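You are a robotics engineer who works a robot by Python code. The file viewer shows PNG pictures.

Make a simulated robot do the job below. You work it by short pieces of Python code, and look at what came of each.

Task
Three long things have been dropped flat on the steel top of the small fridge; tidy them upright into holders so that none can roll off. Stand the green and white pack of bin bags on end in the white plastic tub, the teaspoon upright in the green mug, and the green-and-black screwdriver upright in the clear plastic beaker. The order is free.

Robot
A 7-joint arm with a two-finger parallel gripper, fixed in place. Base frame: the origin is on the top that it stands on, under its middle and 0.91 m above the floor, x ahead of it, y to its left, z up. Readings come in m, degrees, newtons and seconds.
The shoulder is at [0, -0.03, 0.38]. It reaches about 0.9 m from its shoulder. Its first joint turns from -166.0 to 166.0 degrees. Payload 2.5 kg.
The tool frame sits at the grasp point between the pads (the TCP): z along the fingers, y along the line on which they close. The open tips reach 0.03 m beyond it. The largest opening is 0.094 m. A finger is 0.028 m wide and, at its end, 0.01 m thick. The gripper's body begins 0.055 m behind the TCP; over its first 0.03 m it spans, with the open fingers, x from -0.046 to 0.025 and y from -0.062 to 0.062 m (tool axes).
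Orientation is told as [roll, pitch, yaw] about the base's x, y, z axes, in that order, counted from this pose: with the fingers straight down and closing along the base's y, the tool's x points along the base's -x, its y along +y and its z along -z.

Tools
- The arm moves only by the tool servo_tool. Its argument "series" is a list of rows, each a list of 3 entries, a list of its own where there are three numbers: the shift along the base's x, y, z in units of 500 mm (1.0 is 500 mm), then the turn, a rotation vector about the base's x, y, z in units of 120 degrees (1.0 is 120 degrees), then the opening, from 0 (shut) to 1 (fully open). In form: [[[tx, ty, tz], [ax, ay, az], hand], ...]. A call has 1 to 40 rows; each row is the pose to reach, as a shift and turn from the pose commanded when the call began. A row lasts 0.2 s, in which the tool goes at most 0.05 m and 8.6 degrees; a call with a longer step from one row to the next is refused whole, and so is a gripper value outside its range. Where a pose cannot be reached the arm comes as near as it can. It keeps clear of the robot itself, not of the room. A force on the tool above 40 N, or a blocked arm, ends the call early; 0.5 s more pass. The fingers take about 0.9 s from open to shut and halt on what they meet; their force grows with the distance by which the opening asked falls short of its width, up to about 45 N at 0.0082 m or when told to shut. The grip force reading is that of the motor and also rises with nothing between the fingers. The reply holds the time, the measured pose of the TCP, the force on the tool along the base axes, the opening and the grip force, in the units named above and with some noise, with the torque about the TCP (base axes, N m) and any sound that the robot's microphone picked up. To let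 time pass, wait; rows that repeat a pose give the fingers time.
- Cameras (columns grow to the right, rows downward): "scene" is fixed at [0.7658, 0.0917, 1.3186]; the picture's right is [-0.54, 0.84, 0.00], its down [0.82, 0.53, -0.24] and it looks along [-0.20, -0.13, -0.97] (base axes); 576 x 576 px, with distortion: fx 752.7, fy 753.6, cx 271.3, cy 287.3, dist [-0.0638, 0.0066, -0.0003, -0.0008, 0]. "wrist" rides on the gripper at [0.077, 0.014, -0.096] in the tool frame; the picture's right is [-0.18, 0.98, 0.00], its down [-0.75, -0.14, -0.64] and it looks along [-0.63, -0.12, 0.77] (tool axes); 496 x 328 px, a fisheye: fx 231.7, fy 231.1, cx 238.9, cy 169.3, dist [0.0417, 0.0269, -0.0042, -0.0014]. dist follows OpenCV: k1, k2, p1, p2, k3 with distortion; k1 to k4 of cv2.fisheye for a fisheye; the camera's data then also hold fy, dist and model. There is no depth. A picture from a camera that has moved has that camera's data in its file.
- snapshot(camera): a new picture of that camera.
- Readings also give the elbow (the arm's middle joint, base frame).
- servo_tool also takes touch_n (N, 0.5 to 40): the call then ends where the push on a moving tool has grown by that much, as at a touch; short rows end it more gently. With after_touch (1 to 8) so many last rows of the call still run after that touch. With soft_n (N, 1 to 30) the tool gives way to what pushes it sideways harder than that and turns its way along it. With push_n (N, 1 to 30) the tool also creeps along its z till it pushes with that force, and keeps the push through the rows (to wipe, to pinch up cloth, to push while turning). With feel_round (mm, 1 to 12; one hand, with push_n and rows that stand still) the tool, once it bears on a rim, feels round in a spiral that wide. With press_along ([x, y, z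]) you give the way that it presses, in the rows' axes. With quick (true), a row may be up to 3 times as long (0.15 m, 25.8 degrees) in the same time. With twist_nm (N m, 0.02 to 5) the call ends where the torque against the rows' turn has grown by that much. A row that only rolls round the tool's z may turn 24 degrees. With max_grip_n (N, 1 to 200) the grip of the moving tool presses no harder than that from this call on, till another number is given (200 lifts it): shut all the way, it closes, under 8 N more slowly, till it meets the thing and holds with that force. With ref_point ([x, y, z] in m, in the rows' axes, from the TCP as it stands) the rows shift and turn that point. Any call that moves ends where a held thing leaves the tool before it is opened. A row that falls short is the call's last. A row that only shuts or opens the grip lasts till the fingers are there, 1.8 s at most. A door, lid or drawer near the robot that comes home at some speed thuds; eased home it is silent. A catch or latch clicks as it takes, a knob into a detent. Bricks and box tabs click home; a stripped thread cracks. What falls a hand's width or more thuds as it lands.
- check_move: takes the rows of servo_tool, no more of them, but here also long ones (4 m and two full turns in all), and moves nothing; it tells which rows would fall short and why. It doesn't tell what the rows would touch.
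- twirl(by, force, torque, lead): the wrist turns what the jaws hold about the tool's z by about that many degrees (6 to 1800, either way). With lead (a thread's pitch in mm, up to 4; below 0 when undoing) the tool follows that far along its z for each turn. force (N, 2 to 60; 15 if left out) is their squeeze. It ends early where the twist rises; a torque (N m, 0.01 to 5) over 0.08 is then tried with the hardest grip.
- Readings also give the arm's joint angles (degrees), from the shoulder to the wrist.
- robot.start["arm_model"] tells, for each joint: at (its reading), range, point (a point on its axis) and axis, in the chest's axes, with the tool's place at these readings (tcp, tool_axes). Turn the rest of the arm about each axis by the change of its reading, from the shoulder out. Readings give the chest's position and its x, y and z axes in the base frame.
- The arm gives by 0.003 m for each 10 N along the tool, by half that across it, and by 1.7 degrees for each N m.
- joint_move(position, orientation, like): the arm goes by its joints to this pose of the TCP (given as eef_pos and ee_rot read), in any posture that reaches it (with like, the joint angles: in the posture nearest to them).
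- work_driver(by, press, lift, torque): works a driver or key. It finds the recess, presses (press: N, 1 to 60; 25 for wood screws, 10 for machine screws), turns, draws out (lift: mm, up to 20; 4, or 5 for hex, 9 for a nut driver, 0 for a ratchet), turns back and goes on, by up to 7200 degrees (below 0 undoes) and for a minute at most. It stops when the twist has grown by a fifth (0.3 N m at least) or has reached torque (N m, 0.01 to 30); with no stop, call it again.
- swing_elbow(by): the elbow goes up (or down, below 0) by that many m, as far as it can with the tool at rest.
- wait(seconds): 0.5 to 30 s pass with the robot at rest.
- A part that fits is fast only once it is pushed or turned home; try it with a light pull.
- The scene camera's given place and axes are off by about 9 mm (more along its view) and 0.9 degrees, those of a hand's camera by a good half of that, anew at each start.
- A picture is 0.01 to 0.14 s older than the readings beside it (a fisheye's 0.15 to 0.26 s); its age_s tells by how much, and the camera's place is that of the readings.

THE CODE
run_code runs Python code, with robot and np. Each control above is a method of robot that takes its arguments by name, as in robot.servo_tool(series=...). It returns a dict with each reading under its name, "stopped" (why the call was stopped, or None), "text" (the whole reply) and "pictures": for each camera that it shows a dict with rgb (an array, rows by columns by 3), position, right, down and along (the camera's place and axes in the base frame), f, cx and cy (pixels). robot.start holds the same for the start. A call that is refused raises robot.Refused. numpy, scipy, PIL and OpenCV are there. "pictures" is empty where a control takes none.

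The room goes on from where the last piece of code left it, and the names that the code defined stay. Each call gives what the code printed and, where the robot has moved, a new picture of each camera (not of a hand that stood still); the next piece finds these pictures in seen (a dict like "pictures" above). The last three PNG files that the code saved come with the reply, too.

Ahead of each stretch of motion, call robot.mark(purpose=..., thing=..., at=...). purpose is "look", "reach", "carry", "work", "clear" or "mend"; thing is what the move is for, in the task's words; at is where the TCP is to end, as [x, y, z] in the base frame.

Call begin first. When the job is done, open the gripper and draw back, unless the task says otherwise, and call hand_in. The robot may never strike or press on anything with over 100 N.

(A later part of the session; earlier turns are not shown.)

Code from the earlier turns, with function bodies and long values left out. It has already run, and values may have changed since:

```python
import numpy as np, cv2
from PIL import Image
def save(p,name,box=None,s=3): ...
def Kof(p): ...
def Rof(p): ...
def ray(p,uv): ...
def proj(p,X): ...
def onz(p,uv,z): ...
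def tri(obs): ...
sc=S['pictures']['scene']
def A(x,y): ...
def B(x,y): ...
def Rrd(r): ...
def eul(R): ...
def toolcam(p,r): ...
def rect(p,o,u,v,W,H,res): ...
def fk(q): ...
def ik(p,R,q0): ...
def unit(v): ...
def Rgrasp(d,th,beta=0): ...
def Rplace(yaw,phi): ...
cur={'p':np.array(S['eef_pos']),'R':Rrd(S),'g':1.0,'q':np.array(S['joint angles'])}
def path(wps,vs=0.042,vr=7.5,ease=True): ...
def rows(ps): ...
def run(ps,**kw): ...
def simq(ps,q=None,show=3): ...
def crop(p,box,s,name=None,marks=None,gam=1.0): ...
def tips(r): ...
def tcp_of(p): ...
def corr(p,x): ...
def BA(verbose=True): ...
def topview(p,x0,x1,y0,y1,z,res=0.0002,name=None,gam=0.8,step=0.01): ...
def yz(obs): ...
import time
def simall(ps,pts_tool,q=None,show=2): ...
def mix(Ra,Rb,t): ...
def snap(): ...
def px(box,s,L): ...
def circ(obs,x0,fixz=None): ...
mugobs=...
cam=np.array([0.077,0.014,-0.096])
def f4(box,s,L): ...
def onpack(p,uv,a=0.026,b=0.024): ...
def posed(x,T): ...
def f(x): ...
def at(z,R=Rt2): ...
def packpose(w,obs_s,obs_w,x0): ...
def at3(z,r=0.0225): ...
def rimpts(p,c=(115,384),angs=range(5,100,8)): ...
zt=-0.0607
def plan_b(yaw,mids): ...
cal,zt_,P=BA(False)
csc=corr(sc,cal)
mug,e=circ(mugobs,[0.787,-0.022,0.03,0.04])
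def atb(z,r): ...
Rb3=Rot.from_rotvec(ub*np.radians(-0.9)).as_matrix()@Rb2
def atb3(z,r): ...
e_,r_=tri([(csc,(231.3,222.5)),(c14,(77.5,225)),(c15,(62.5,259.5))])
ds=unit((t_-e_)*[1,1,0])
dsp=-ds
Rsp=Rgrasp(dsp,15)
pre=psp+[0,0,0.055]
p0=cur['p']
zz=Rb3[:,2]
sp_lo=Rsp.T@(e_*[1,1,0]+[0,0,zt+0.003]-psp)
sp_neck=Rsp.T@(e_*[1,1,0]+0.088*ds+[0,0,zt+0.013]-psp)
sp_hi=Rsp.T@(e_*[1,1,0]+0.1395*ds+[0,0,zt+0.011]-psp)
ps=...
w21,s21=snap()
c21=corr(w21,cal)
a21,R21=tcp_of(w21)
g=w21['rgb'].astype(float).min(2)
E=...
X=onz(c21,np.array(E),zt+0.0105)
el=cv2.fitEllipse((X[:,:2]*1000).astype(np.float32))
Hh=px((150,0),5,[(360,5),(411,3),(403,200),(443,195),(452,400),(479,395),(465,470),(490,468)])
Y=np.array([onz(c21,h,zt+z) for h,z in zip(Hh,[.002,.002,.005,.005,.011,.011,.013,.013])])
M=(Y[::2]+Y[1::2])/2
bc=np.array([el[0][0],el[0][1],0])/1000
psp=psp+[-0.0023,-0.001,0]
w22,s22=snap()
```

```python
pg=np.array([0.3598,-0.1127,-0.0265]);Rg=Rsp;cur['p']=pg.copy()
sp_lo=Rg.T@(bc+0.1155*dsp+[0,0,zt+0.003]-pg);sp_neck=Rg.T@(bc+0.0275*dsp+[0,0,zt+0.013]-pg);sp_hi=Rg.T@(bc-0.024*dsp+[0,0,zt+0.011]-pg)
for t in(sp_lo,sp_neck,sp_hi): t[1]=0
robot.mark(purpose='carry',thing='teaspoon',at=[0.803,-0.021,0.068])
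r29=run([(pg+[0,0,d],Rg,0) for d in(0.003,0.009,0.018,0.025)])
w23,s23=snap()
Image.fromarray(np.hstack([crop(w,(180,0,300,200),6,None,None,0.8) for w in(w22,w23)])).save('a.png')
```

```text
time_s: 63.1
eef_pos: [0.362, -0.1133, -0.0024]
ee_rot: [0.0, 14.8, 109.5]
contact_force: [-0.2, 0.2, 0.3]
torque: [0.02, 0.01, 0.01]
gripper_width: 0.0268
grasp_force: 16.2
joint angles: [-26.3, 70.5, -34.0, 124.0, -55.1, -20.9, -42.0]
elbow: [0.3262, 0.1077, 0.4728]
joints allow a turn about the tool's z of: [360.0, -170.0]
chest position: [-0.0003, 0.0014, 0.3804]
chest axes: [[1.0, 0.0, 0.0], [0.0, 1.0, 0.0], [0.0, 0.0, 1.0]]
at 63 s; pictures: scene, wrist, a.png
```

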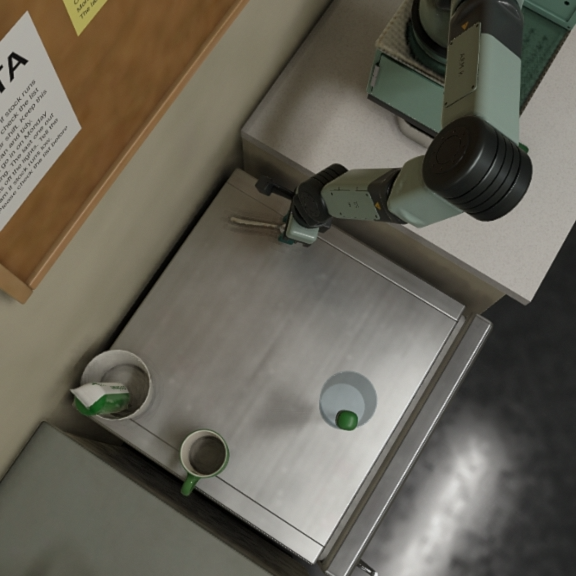

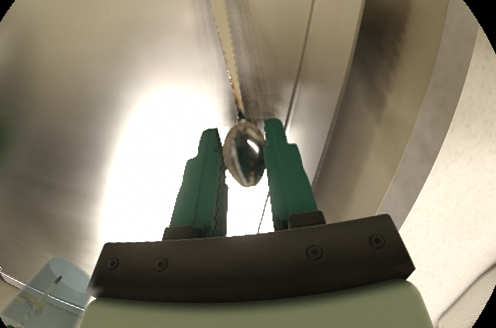

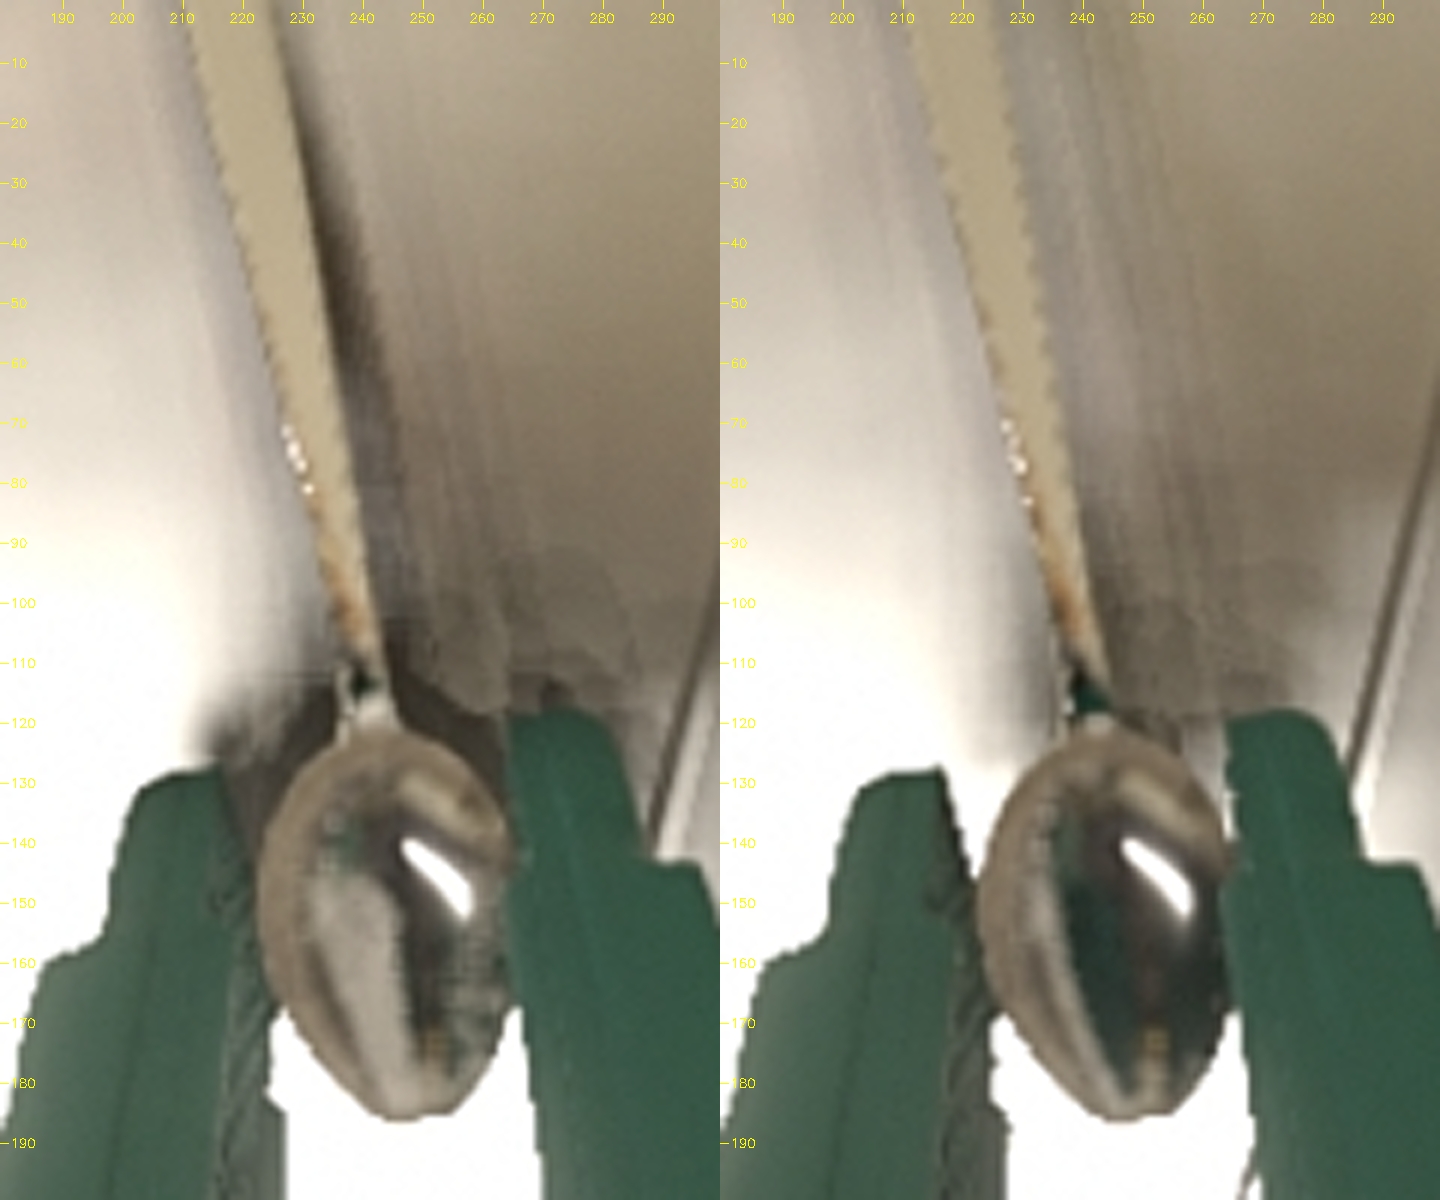

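```python
def toolview(w):
    t=dict(corr(w,cal));a,R=tcp_of(w);t['position']=R.T@(t['position']-a)
    for k in('right','down','along'): t[k]=R.T@t[k]
    return t
tv=toolview(w23)
print(sp_lo,sp_neck,[onz(tv,uv,z) for uv,z in[((218.7,1),0.052),((228,50),0.041),((239.3,108),0.028),((243.7,148),0.0235),((248.5,186),0.018)]])
Rm=Rplace(0,62.5);print(Rm@unit(sp_neck-sp_lo))
pm=np.array([mug[0]+0.008,mug[1],mug[2]+0.025])-Rm@sp_lo
ps=path([(pg+[0.008,0.001,0.06],mix(Rg,Rm,.04),0),([0.45,-0.10,0.125],mix(Rg,Rm,.3),0),([0.66,-0.05,0.19],mix(Rg,Rm,.78),0),(pm,Rm,0)],vs=0.031,vr=6)
print(len(ps),robot.check_move(series=rows(ps))['text'])
r30=run(ps)
w24,s24=snap();print(tcp_of(w24)[0],eul(tcp_of(w24)[1]))
Image.fromarray(np.hstack([crop(w,(180,0,300,200),6,None,None,0.8) for w in(w23,w24)])).save('a.png');crop(s24,(155,395,255,505),10,'b.png',proj(csc,[cur['p']+cur['R']@t for t in(sp_lo,sp_neck,sp_hi)]),0.7);
```

```text
[0.1066 0.     0.0609] [0.0242 0.     0.0284] [array([0.0842, 0.0005, 0.052 ]), array([0.0562, 0.0008, 0.041 ]), array([0.0248, 0.0016, 0.028 ]), array([-0.0002, -0.0002,  0.0235]), array([-0.0277, -0.0016,  0.018 ])]
[0.1048 0.     0.9945]
22 every row is in reach
time_s: 67.9
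eef_pos: [0.7891, -0.0215, 0.1809]
ee_rot: [0.3, -62.9, -0.4]
contact_force: [-0.3, 0.1, -0.7]
torque: [-0.01, -0.02, -0.02]
gripper_width: 0.0268
grasp_force: 16.4
joint angles: [-8.2, 69.2, -14.0, 67.2, -10.0, -19.0, 22.7]
elbow: [0.3518, 0.0135, 0.4755]
joints allow a turn about the tool's z of: [310.0, -310.0]
chest position: [-0.0003, 0.0014, 0.3804]
chest axes: [[1.0, 0.0, 0.0], [0.0, 1.0, 0.0], [0.0, 0.0, 1.0]]
[ 0.7889 -0.0217  0.1825] [  0.3249 -62.9595  -0.4224]
at 68 s; pictures: scene, wrist, a.png, b.png
```

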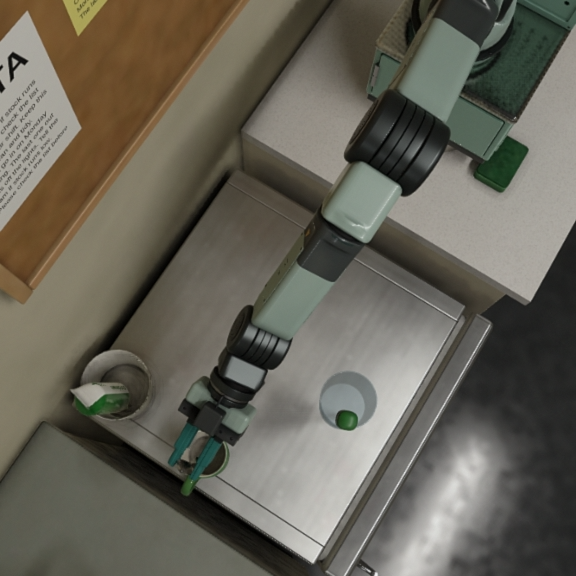

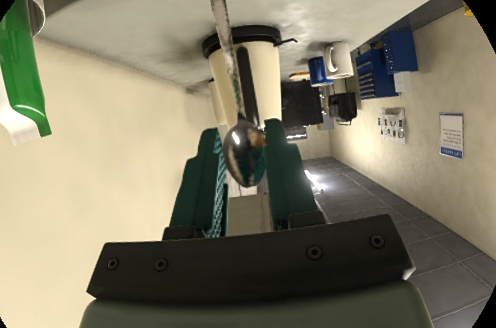

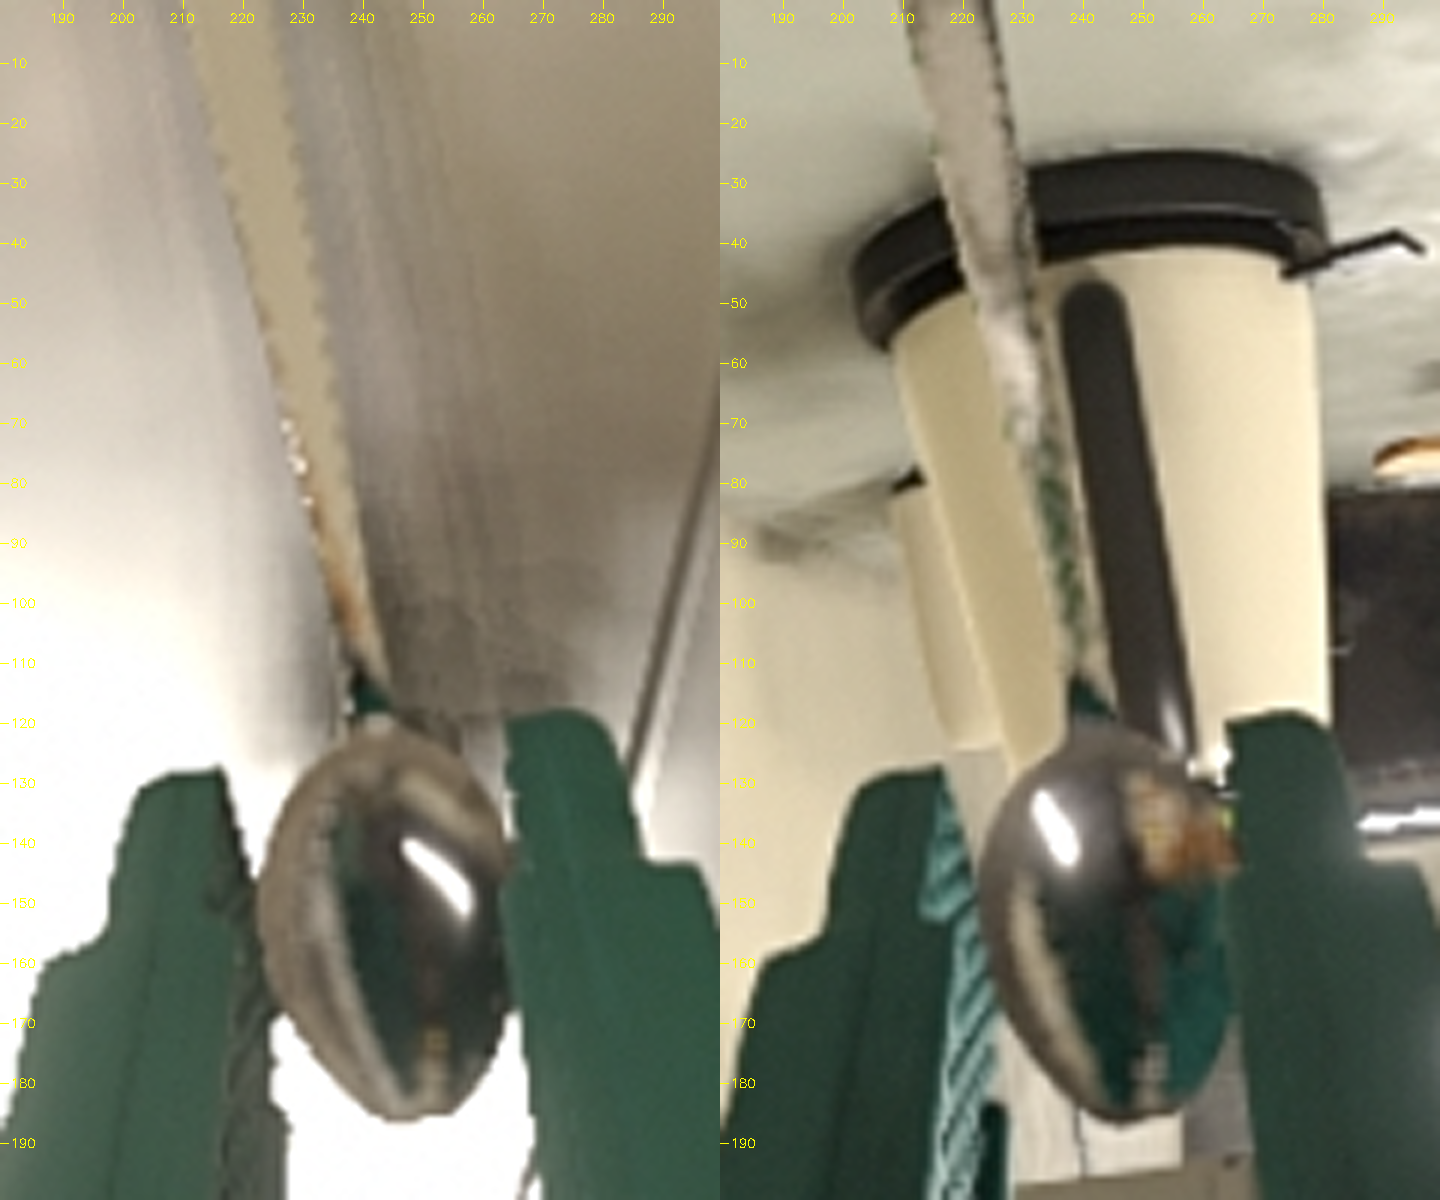

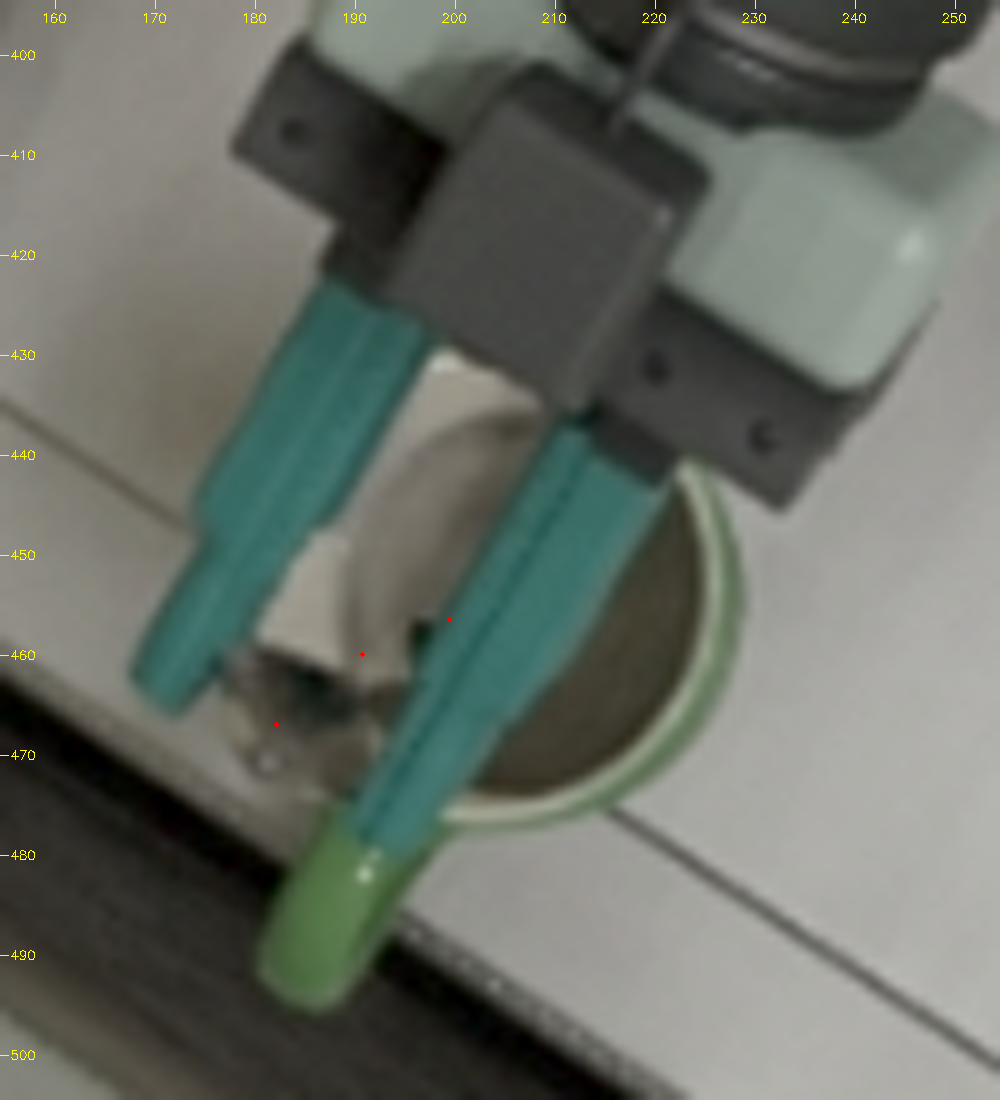

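```python
sp_lo[1]=0.0005;sp_neck[1]=0.0008
mugc=np.array([mug[0],mug[1],0]);um=np.array([1.,0,0])
def atm(z,r,R=Rm): return mugc+r*um+[0,0,z]-R@sp_lo
r31=run(path([(atm(0.02,0.012),Rm,0),(atm(-0.046,0.016),Rm,0)],vs=0.02))
w25,s25=snap();print(tcp_of(w25)[0],eul(tcp_of(w25)[1]))
crop(w25,(100,0,380,200),5,'a.png',None,0.8);crop(s25,(165,410,245,500),12,'b.png',proj(csc,[cur['p']+cur['R']@t for t in(sp_lo,sp_neck,sp_hi)]),0.7);
```

```text
time_s: 69.5
eef_pos: [0.7951, -0.0216, 0.077]
ee_rot: [0.2, -63.0, -0.1]
contact_force: [0.1, -0.8, -0.9]
torque: [0.0, -0.01, 0.02]
gripper_width: 0.0268
grasp_force: 15.9
joint angles: [-7.9, 84.3, -15.7, 54.4, -4.7, -20.9, 21.2]
elbow: [0.364, 0.0076, 0.3801]
joints allow a turn about the tool's z of: [300.0, -300.0]
chest position: [-0.0003, 0.0014, 0.3804]
chest axes: [[1.0, 0.0, 0.0], [0.0, 1.0, 0.0], [0.0, 0.0, 1.0]]
[ 0.7943 -0.0216  0.0776] [  0.2204 -63.0003  -0.1882]
at 69 s; pictures: scene, wrist, a.png, b.png
```

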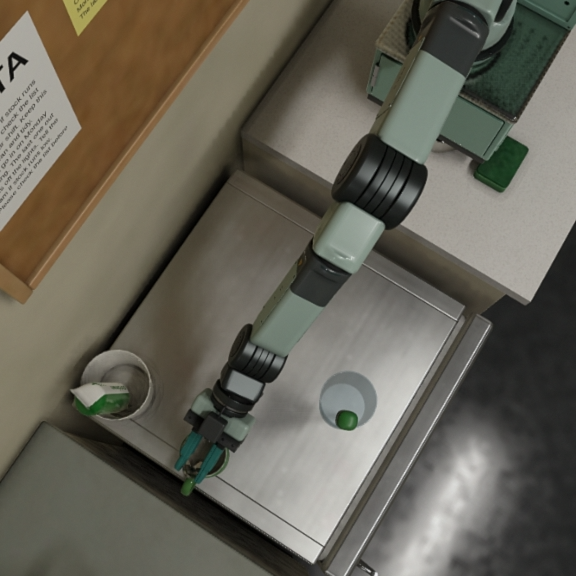

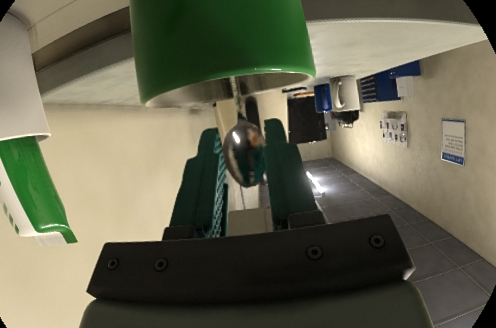

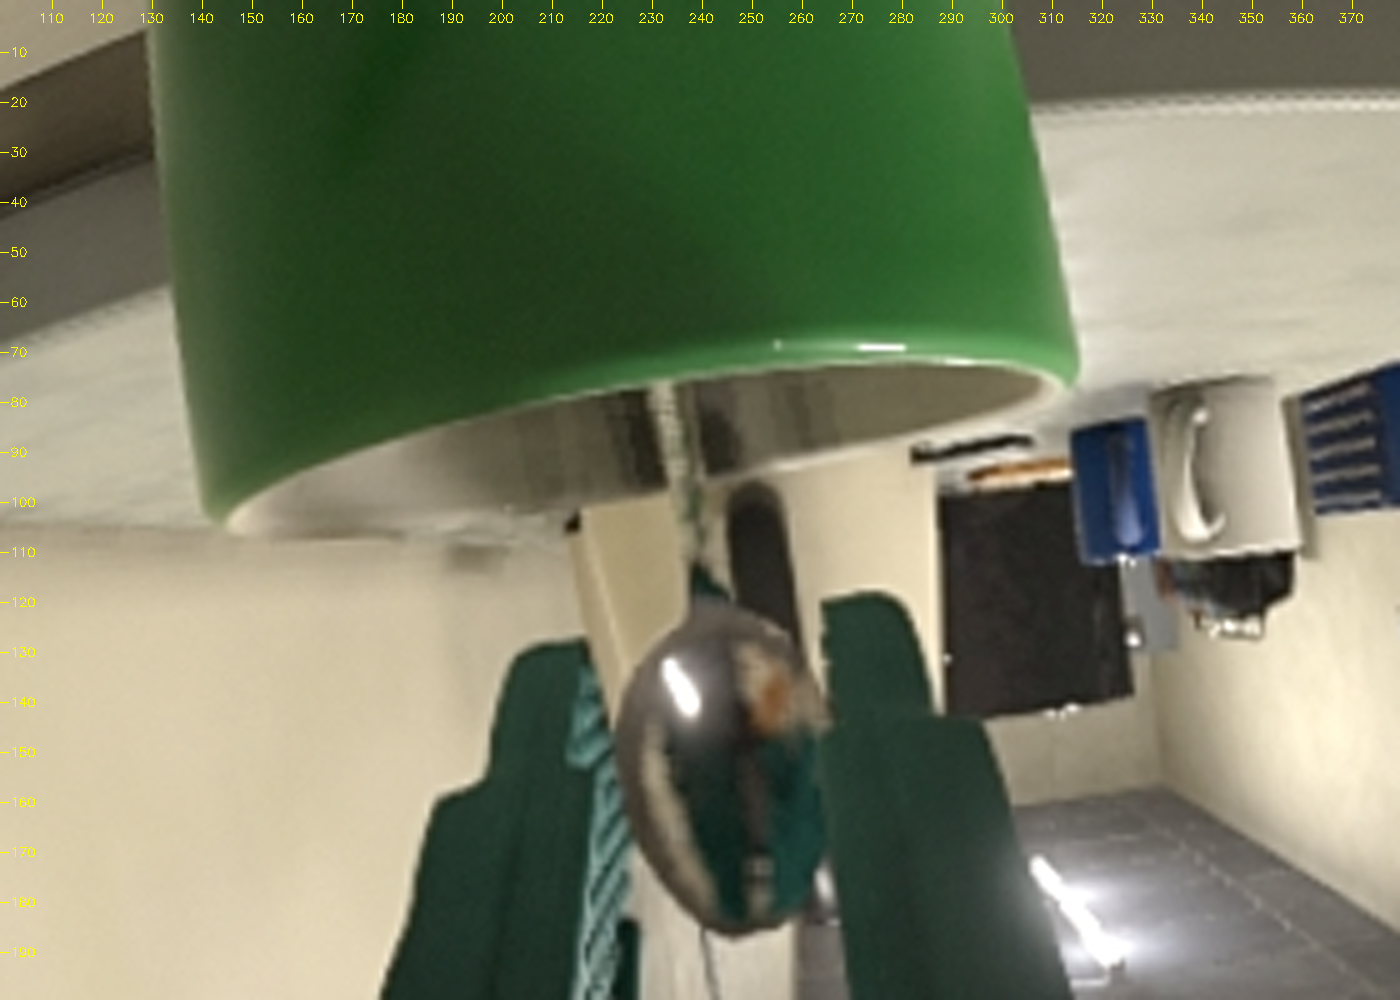

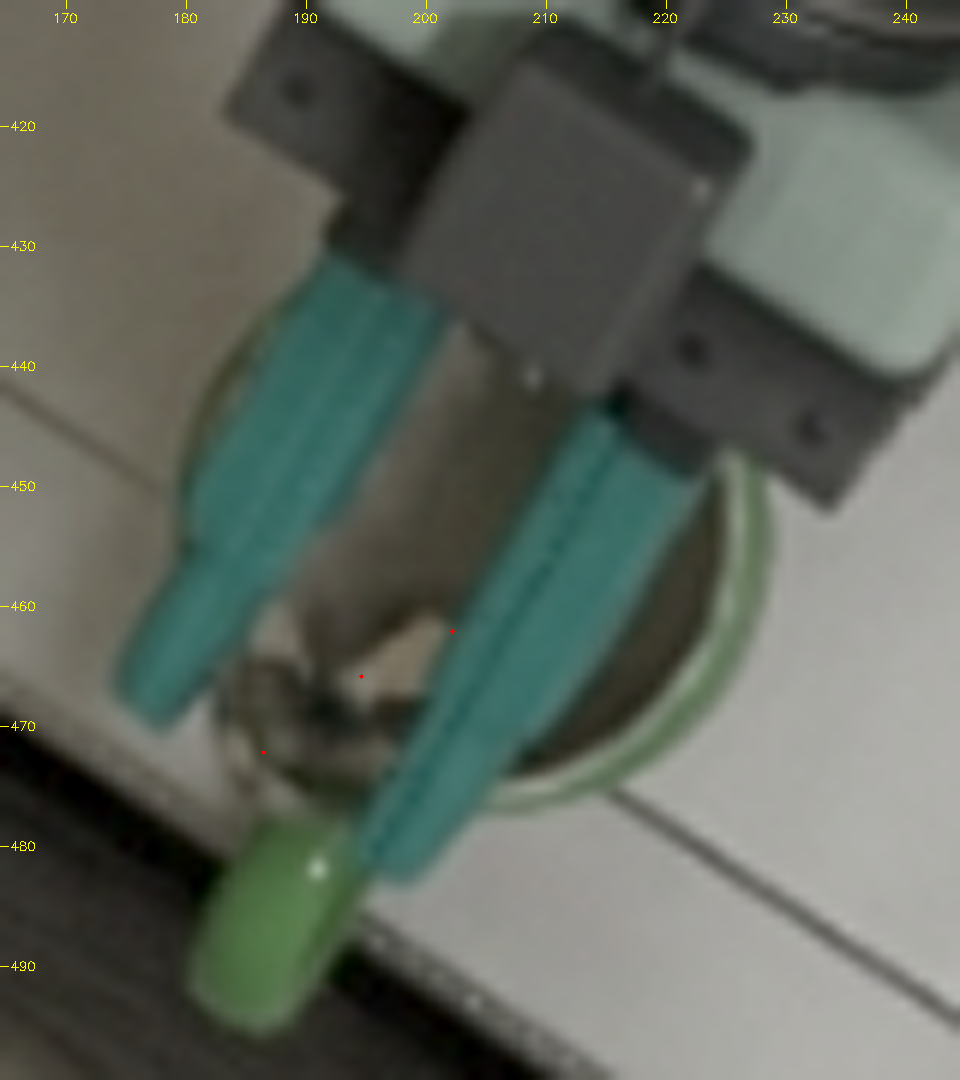

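```python
o25=[(w25,px((100,0),5,[(228,525),(270,534),(450,527),(600,505),(780,474),(950,435),(1040,403),(1062,385),(1000,366),(850,364),(700,378),(500,410),(330,462)]))]
m2,e=circ(o25+mugobs[:1],mug);print(m2,e)
m3,e=circ(o25,mug);print(m3,e)
m4,e=circ(o25,mug,m2[2]);print(m4,e)
a25,R25=tcp_of(w25)
print('foot',a25+R25@sp_lo,'neck',a25+R25@sp_neck)
print('neck seen',onz(csc,(194.5,468.5),0.042),'tips seen',onz(csc,[(179,470.3),(194.3,481.7)],0.0765),'tips pred',[a25+R25@[-0.014,s*0.0145,0.03] for s in(-1,1)])
```

```text
[ 0.7838 -0.0217  0.0353  0.0382] 1.29
[ 1.0197 -0.049   0.0062  0.1211] 0.77
[ 0.784  -0.0218  0.0339  0.0385] 0.77
foot [ 0.8001 -0.0209 -0.045 ] neck [ 0.8086 -0.0208  0.0431]
neck seen [ 0.8133 -0.019   0.042 ] tips seen [[ 0.8276 -0.0352  0.0765]
 [ 0.8291 -0.0048  0.0765]] tips pred [array([ 0.8274, -0.0361,  0.0764]), array([ 0.8274, -0.0071,  0.0765])]
at 69 s; pictures: none, as the robot has not moved
```

```python
Rm2=Rplace(0,61.2)
ps=[(atm(-0.047,0.0185,mix(Rm,Rm2,.45)),mix(Rm,Rm2,.45),0),(atm(-0.048,0.0205,mix(Rm,Rm2,.8)),mix(Rm,Rm2,.8),0)]+[(atm(z,0.0215,Rm2),Rm2,0) for z in np.arange(-0.049,-0.0615,-0.0012)]
r32=run(ps,touch_n=1.5)
w26,s26=snap();a26,R26=tcp_of(w26);print(a26,eul(R26),'foot',a26+R26@sp_lo,'neck',a26+R26@sp_neck)
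crop(w26,(100,0,380,200),5,'a.png',None,0.8);Image.fromarray(np.hstack([crop(s_,(165,425,235,500),10,None,None,0.7) for s_ in(s25,s26)])).save('b.png')
```

```text
time_s: 72.2
eef_pos: [0.8054, -0.0211, 0.0662]
ee_rot: [0.0, -61.8, -0.1]
contact_force: [-0.7, -0.1, -1.0]
torque: [-0.02, 0.02, 0.03]
gripper_width: 0.0268
grasp_force: 15.4
joint angles: [-6.7, 87.3, -14.7, 48.1, -6.0, -16.5, 21.5]
elbow: [0.3676, 0.0023, 0.3608]
joints allow a turn about the tool's z of: [300.0, -300.0]
chest position: [-0.0003, 0.0014, 0.3804]
chest axes: [[1.0, 0.0, 0.0], [0.0, 1.0, 0.0], [0.0, 0.0, 1.0]]
stopped in row 11: the force on the tool changed by as much as was asked; the commanded pose now lies on the row's line, as far along as the tool got
[ 0.8055 -0.0215  0.0681] [ -0.0796 -61.7868   0.0182] foot [ 0.8087 -0.0211 -0.0547] neck [ 0.8191 -0.0207  0.0333]
at 72 s; pictures: scene, wrist, a.png, b.png
```

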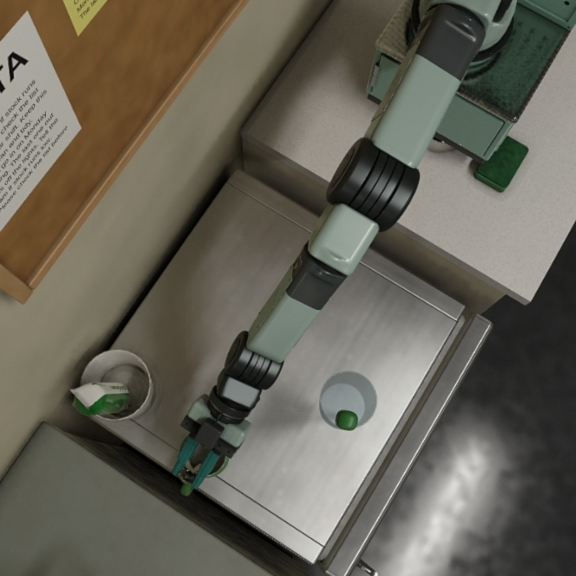

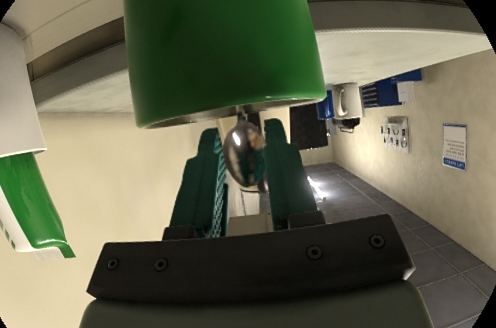

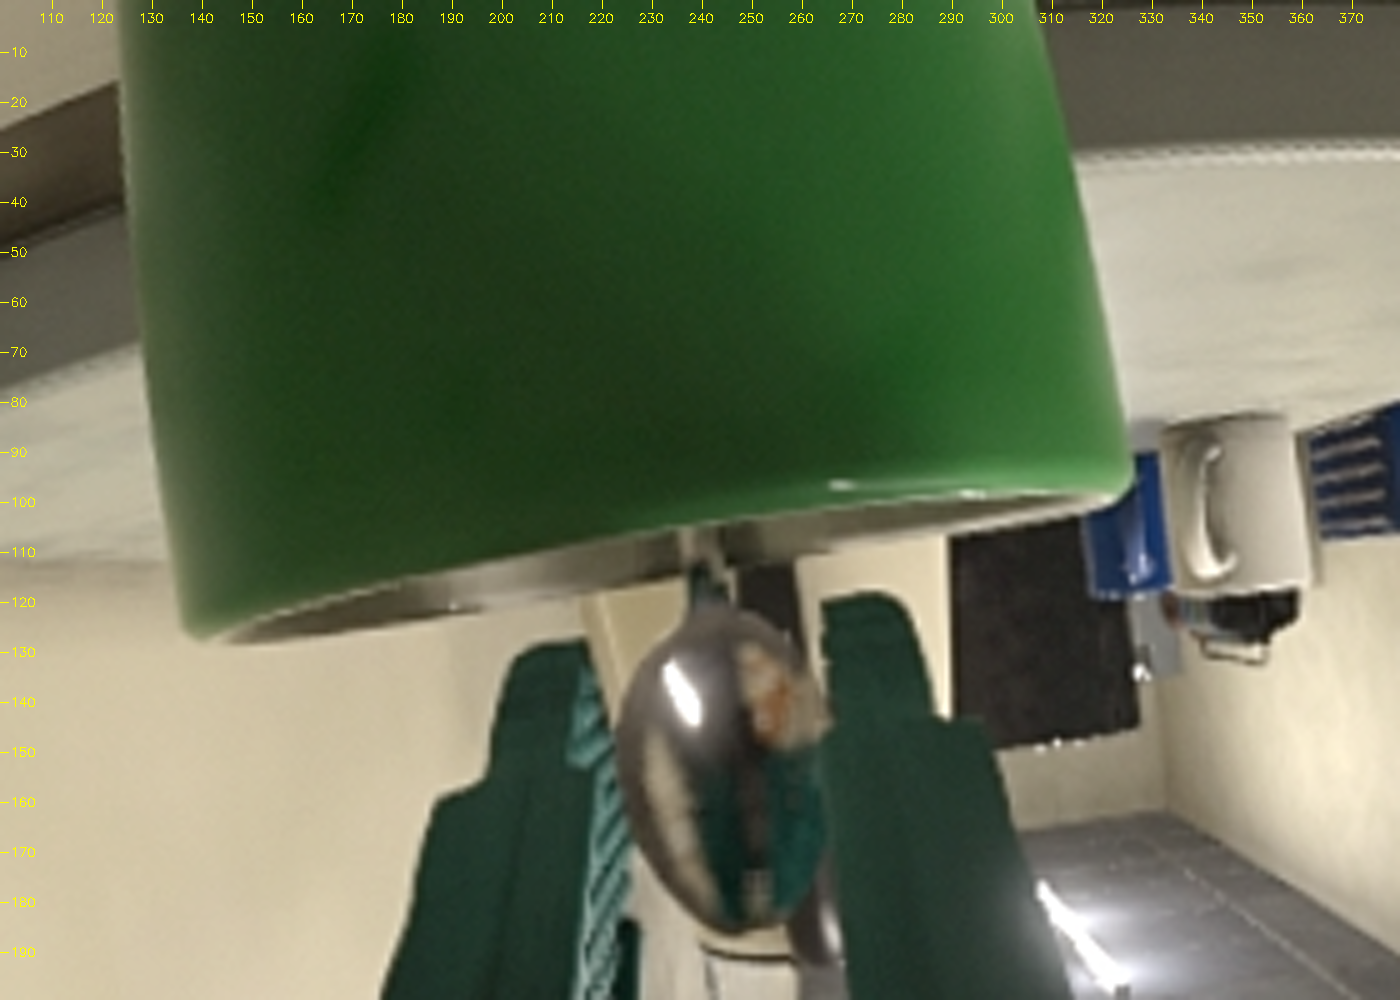

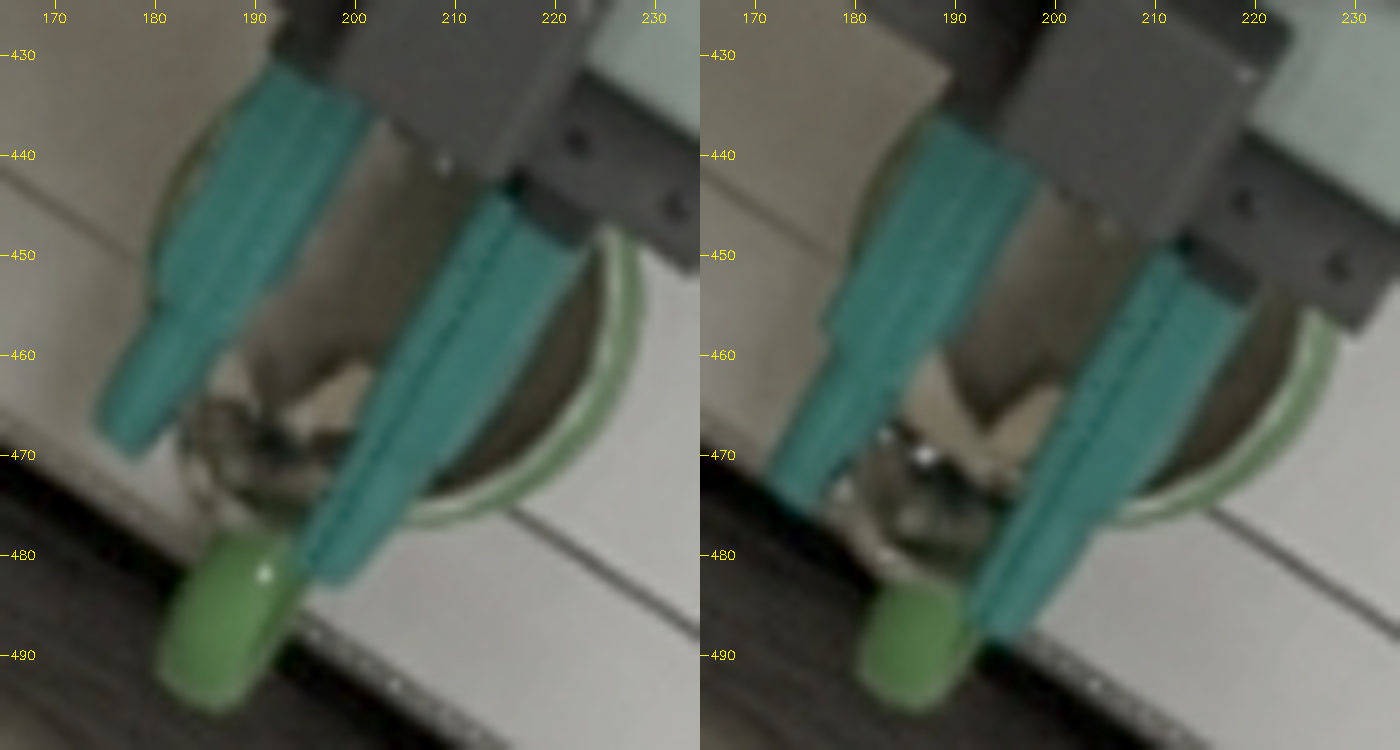

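```python
cur['R']=Rm2;cur['p']=np.array([0.8052,-0.0213,0.067])
robot.mark(purpose='clear',thing='teaspoon',at=[0.66,-0.03,0.21])
r33=run([(cur['p'],Rm2,0.40)])
time.sleep(0.7);w27,s27=snap()
crop(w27,(100,0,380,200),5,'a.png',None,0.8);Image.fromarray(np.hstack([crop(s_,(165,425,235,500),10,None,None,0.7) for s_ in(s26,s27)])).save('b.png')
```

```text
time_s: 72.8
eef_pos: [0.8055, -0.0211, 0.0662]
ee_rot: [0.9, -61.5, -0.7]
contact_force: [-0.4, -0.1, 0.3]
mean force: [-0.22, -0.06, 0.22]
torque: [0.03, 0.01, 0.02]
gripper_width: 0.0379
grasp_force: 0.1
joint angles: [-6.3, 87.1, -13.9, 48.0, -6.9, -16.2, 21.8]
elbow: [0.367, -0.002, 0.3638]
joints allow a turn about the tool's z of: [300.0, -300.0]
chest position: [-0.0003, 0.0014, 0.3804]
chest axes: [[1.0, 0.0, 0.0], [0.0, 1.0, 0.0], [0.0, 0.0, 1.0]]
at 73 s; pictures: scene, wrist, a.png, b.png
```

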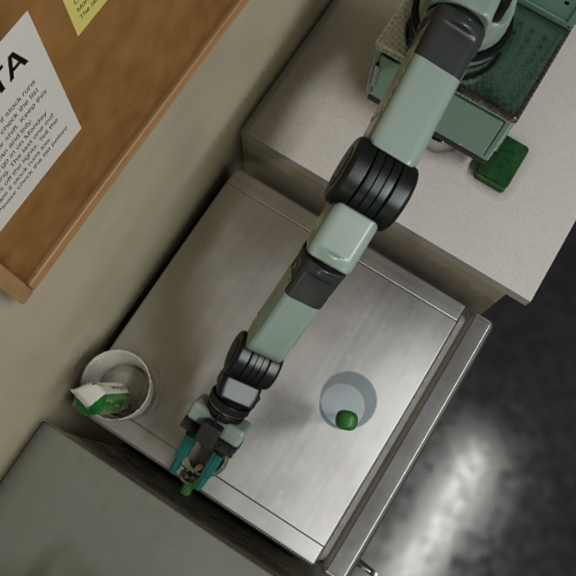

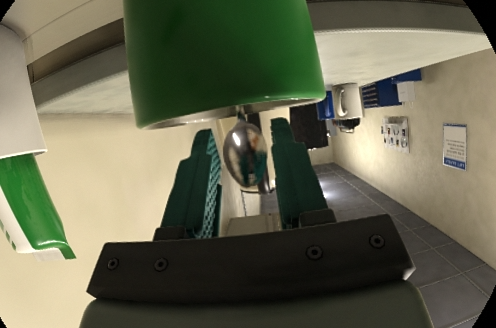

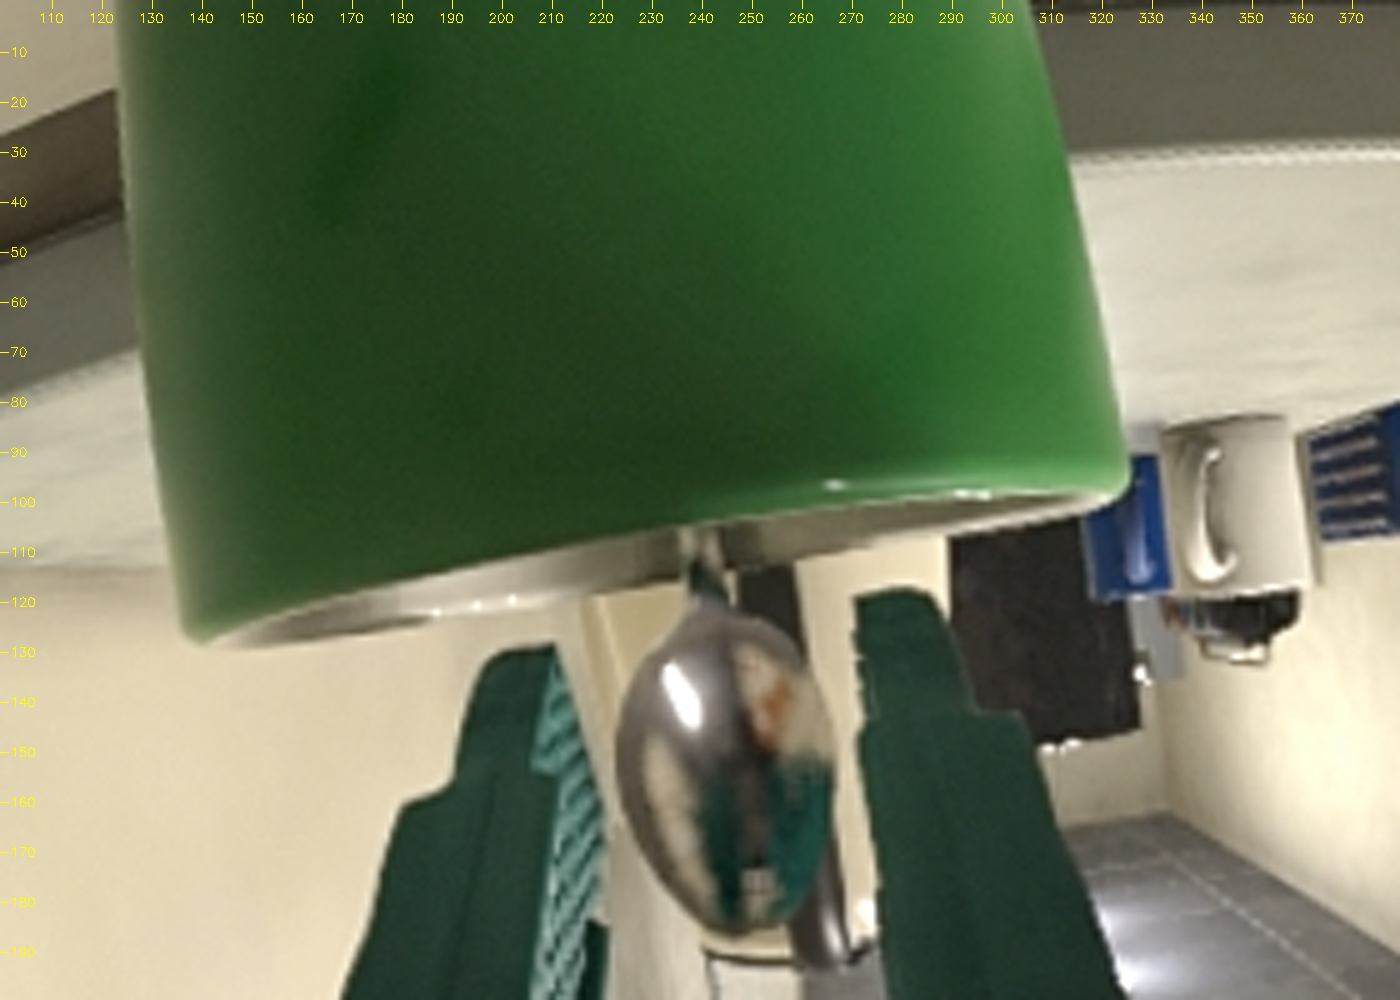

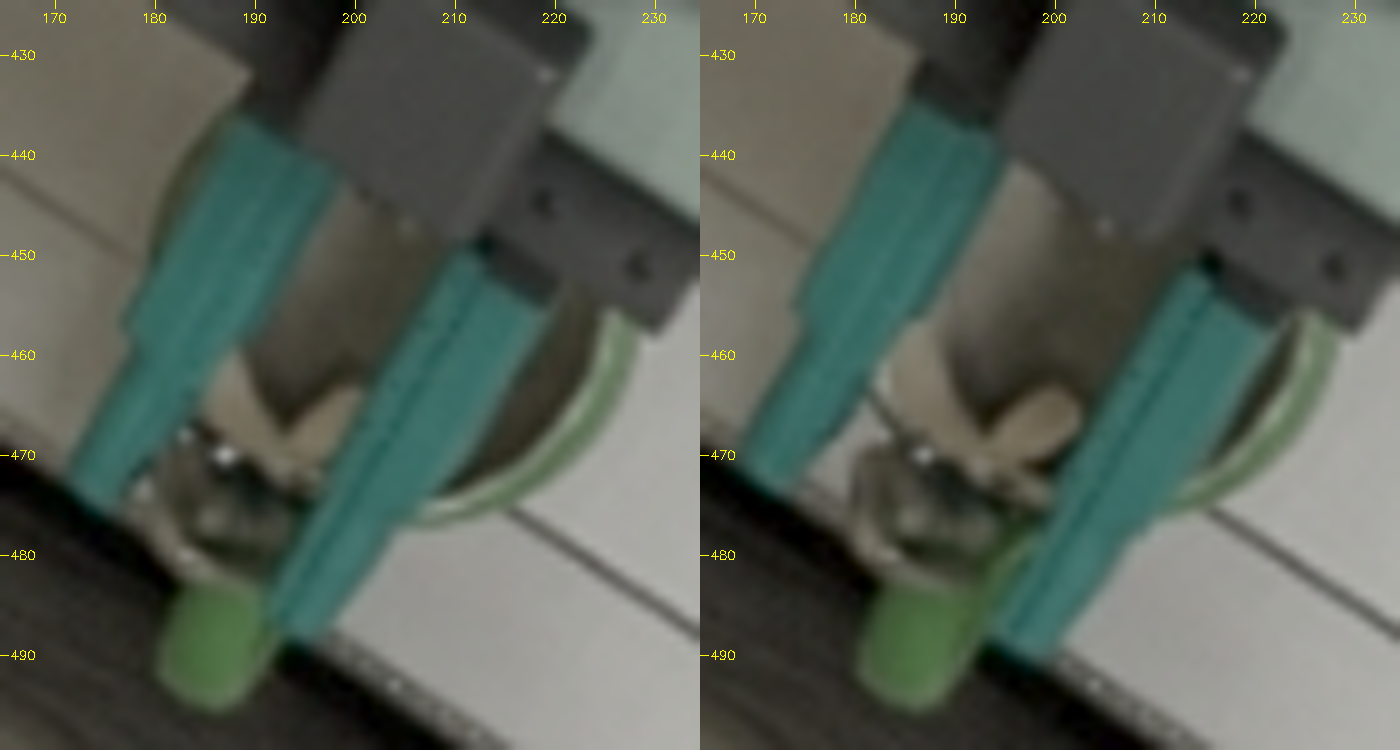

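```python
p0=cur['p'];zz=Rm2[:,2]
ps=path([(p0-0.045*zz,Rm2,0.7),([0.65,-0.04,0.20],Rplace(0,55),1.0)],vs=0.03)
ps=[(p0-0.005*zz,Rm2,0.5)]+ps
simall(ps,[cam],show=3)
robot.mark(purpose='clear',thing='teaspoon',at=[0.65,-0.04,0.20])
r34=run(ps)
time.sleep(2.0);w28,s28=snap()
Image.fromarray(np.hstack([crop(s_,(55,335,390,505),4,None,None,0.8) for s_ in(s28,)])).save('a.png')
Image.fromarray(np.vstack([np.hstack([crop(s_,b,6,None,None,0.8) for b in((60,340,160,430),(155,415,245,505),(305,355,395,445))]) for s_ in(sc,s21,s28)])).save('b.png')
crop(w28,(0,0,496,240),3,'c.png',None,0.8);
```

```text
0 [ 0.801 -0.021  0.069] [ -7.  86. -14.  50.  -7. -17.  22.] e 0.0 elb [0.37 0.   0.37] wr [ 0.62 -0.02  0.17] pts [[0.68, -0.007, 0.048]]
3 [ 0.739 -0.022  0.108] [-10.  72. -15.  77.  -6. -28.  21.] e 0.0 elb [0.35 0.02 0.46] wr [ 0.56 -0.02  0.21] pts [[0.617, -0.008, 0.09]]
6 [ 0.671 -0.034  0.173] [-11.  56. -15.  98. -11. -31.  21.] e 0.0 elb [0.32 0.02 0.55] wr [ 0.5  -0.03  0.29] pts [[0.548, -0.02, 0.162]]
8 [ 0.65 -0.04  0.2 ] [-10.  50. -15. 104. -13. -29.  21.] e 0.0 elb [0.3  0.01 0.58] wr [ 0.48 -0.04  0.32] pts [[0.527, -0.026, 0.192]]
time_s: 75.1
eef_pos: [0.6508, -0.0391, 0.2006]
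ee_rot: [0.4, -55.5, -0.3]
contact_force: [-1.2, 0.7, -0.7]
torque: [0.01, 0.0, 0.01]
gripper_width: 0.0923
grasp_force: 0.1
joint angles: [-9.6, 50.6, -14.2, 103.7, -11.7, -29.9, 19.7]
elbow: [0.3025, 0.0122, 0.5831]
joints allow a turn about the tool's z of: [300.0, -300.0]
chest position: [-0.0003, 0.0014, 0.3804]
chest axes: [[1.0, 0.0, 0.0], [0.0, 1.0, 0.0], [0.0, 0.0, 1.0]]
at 75 s; pictures: scene, wrist, a.png, b.png, c.png
```

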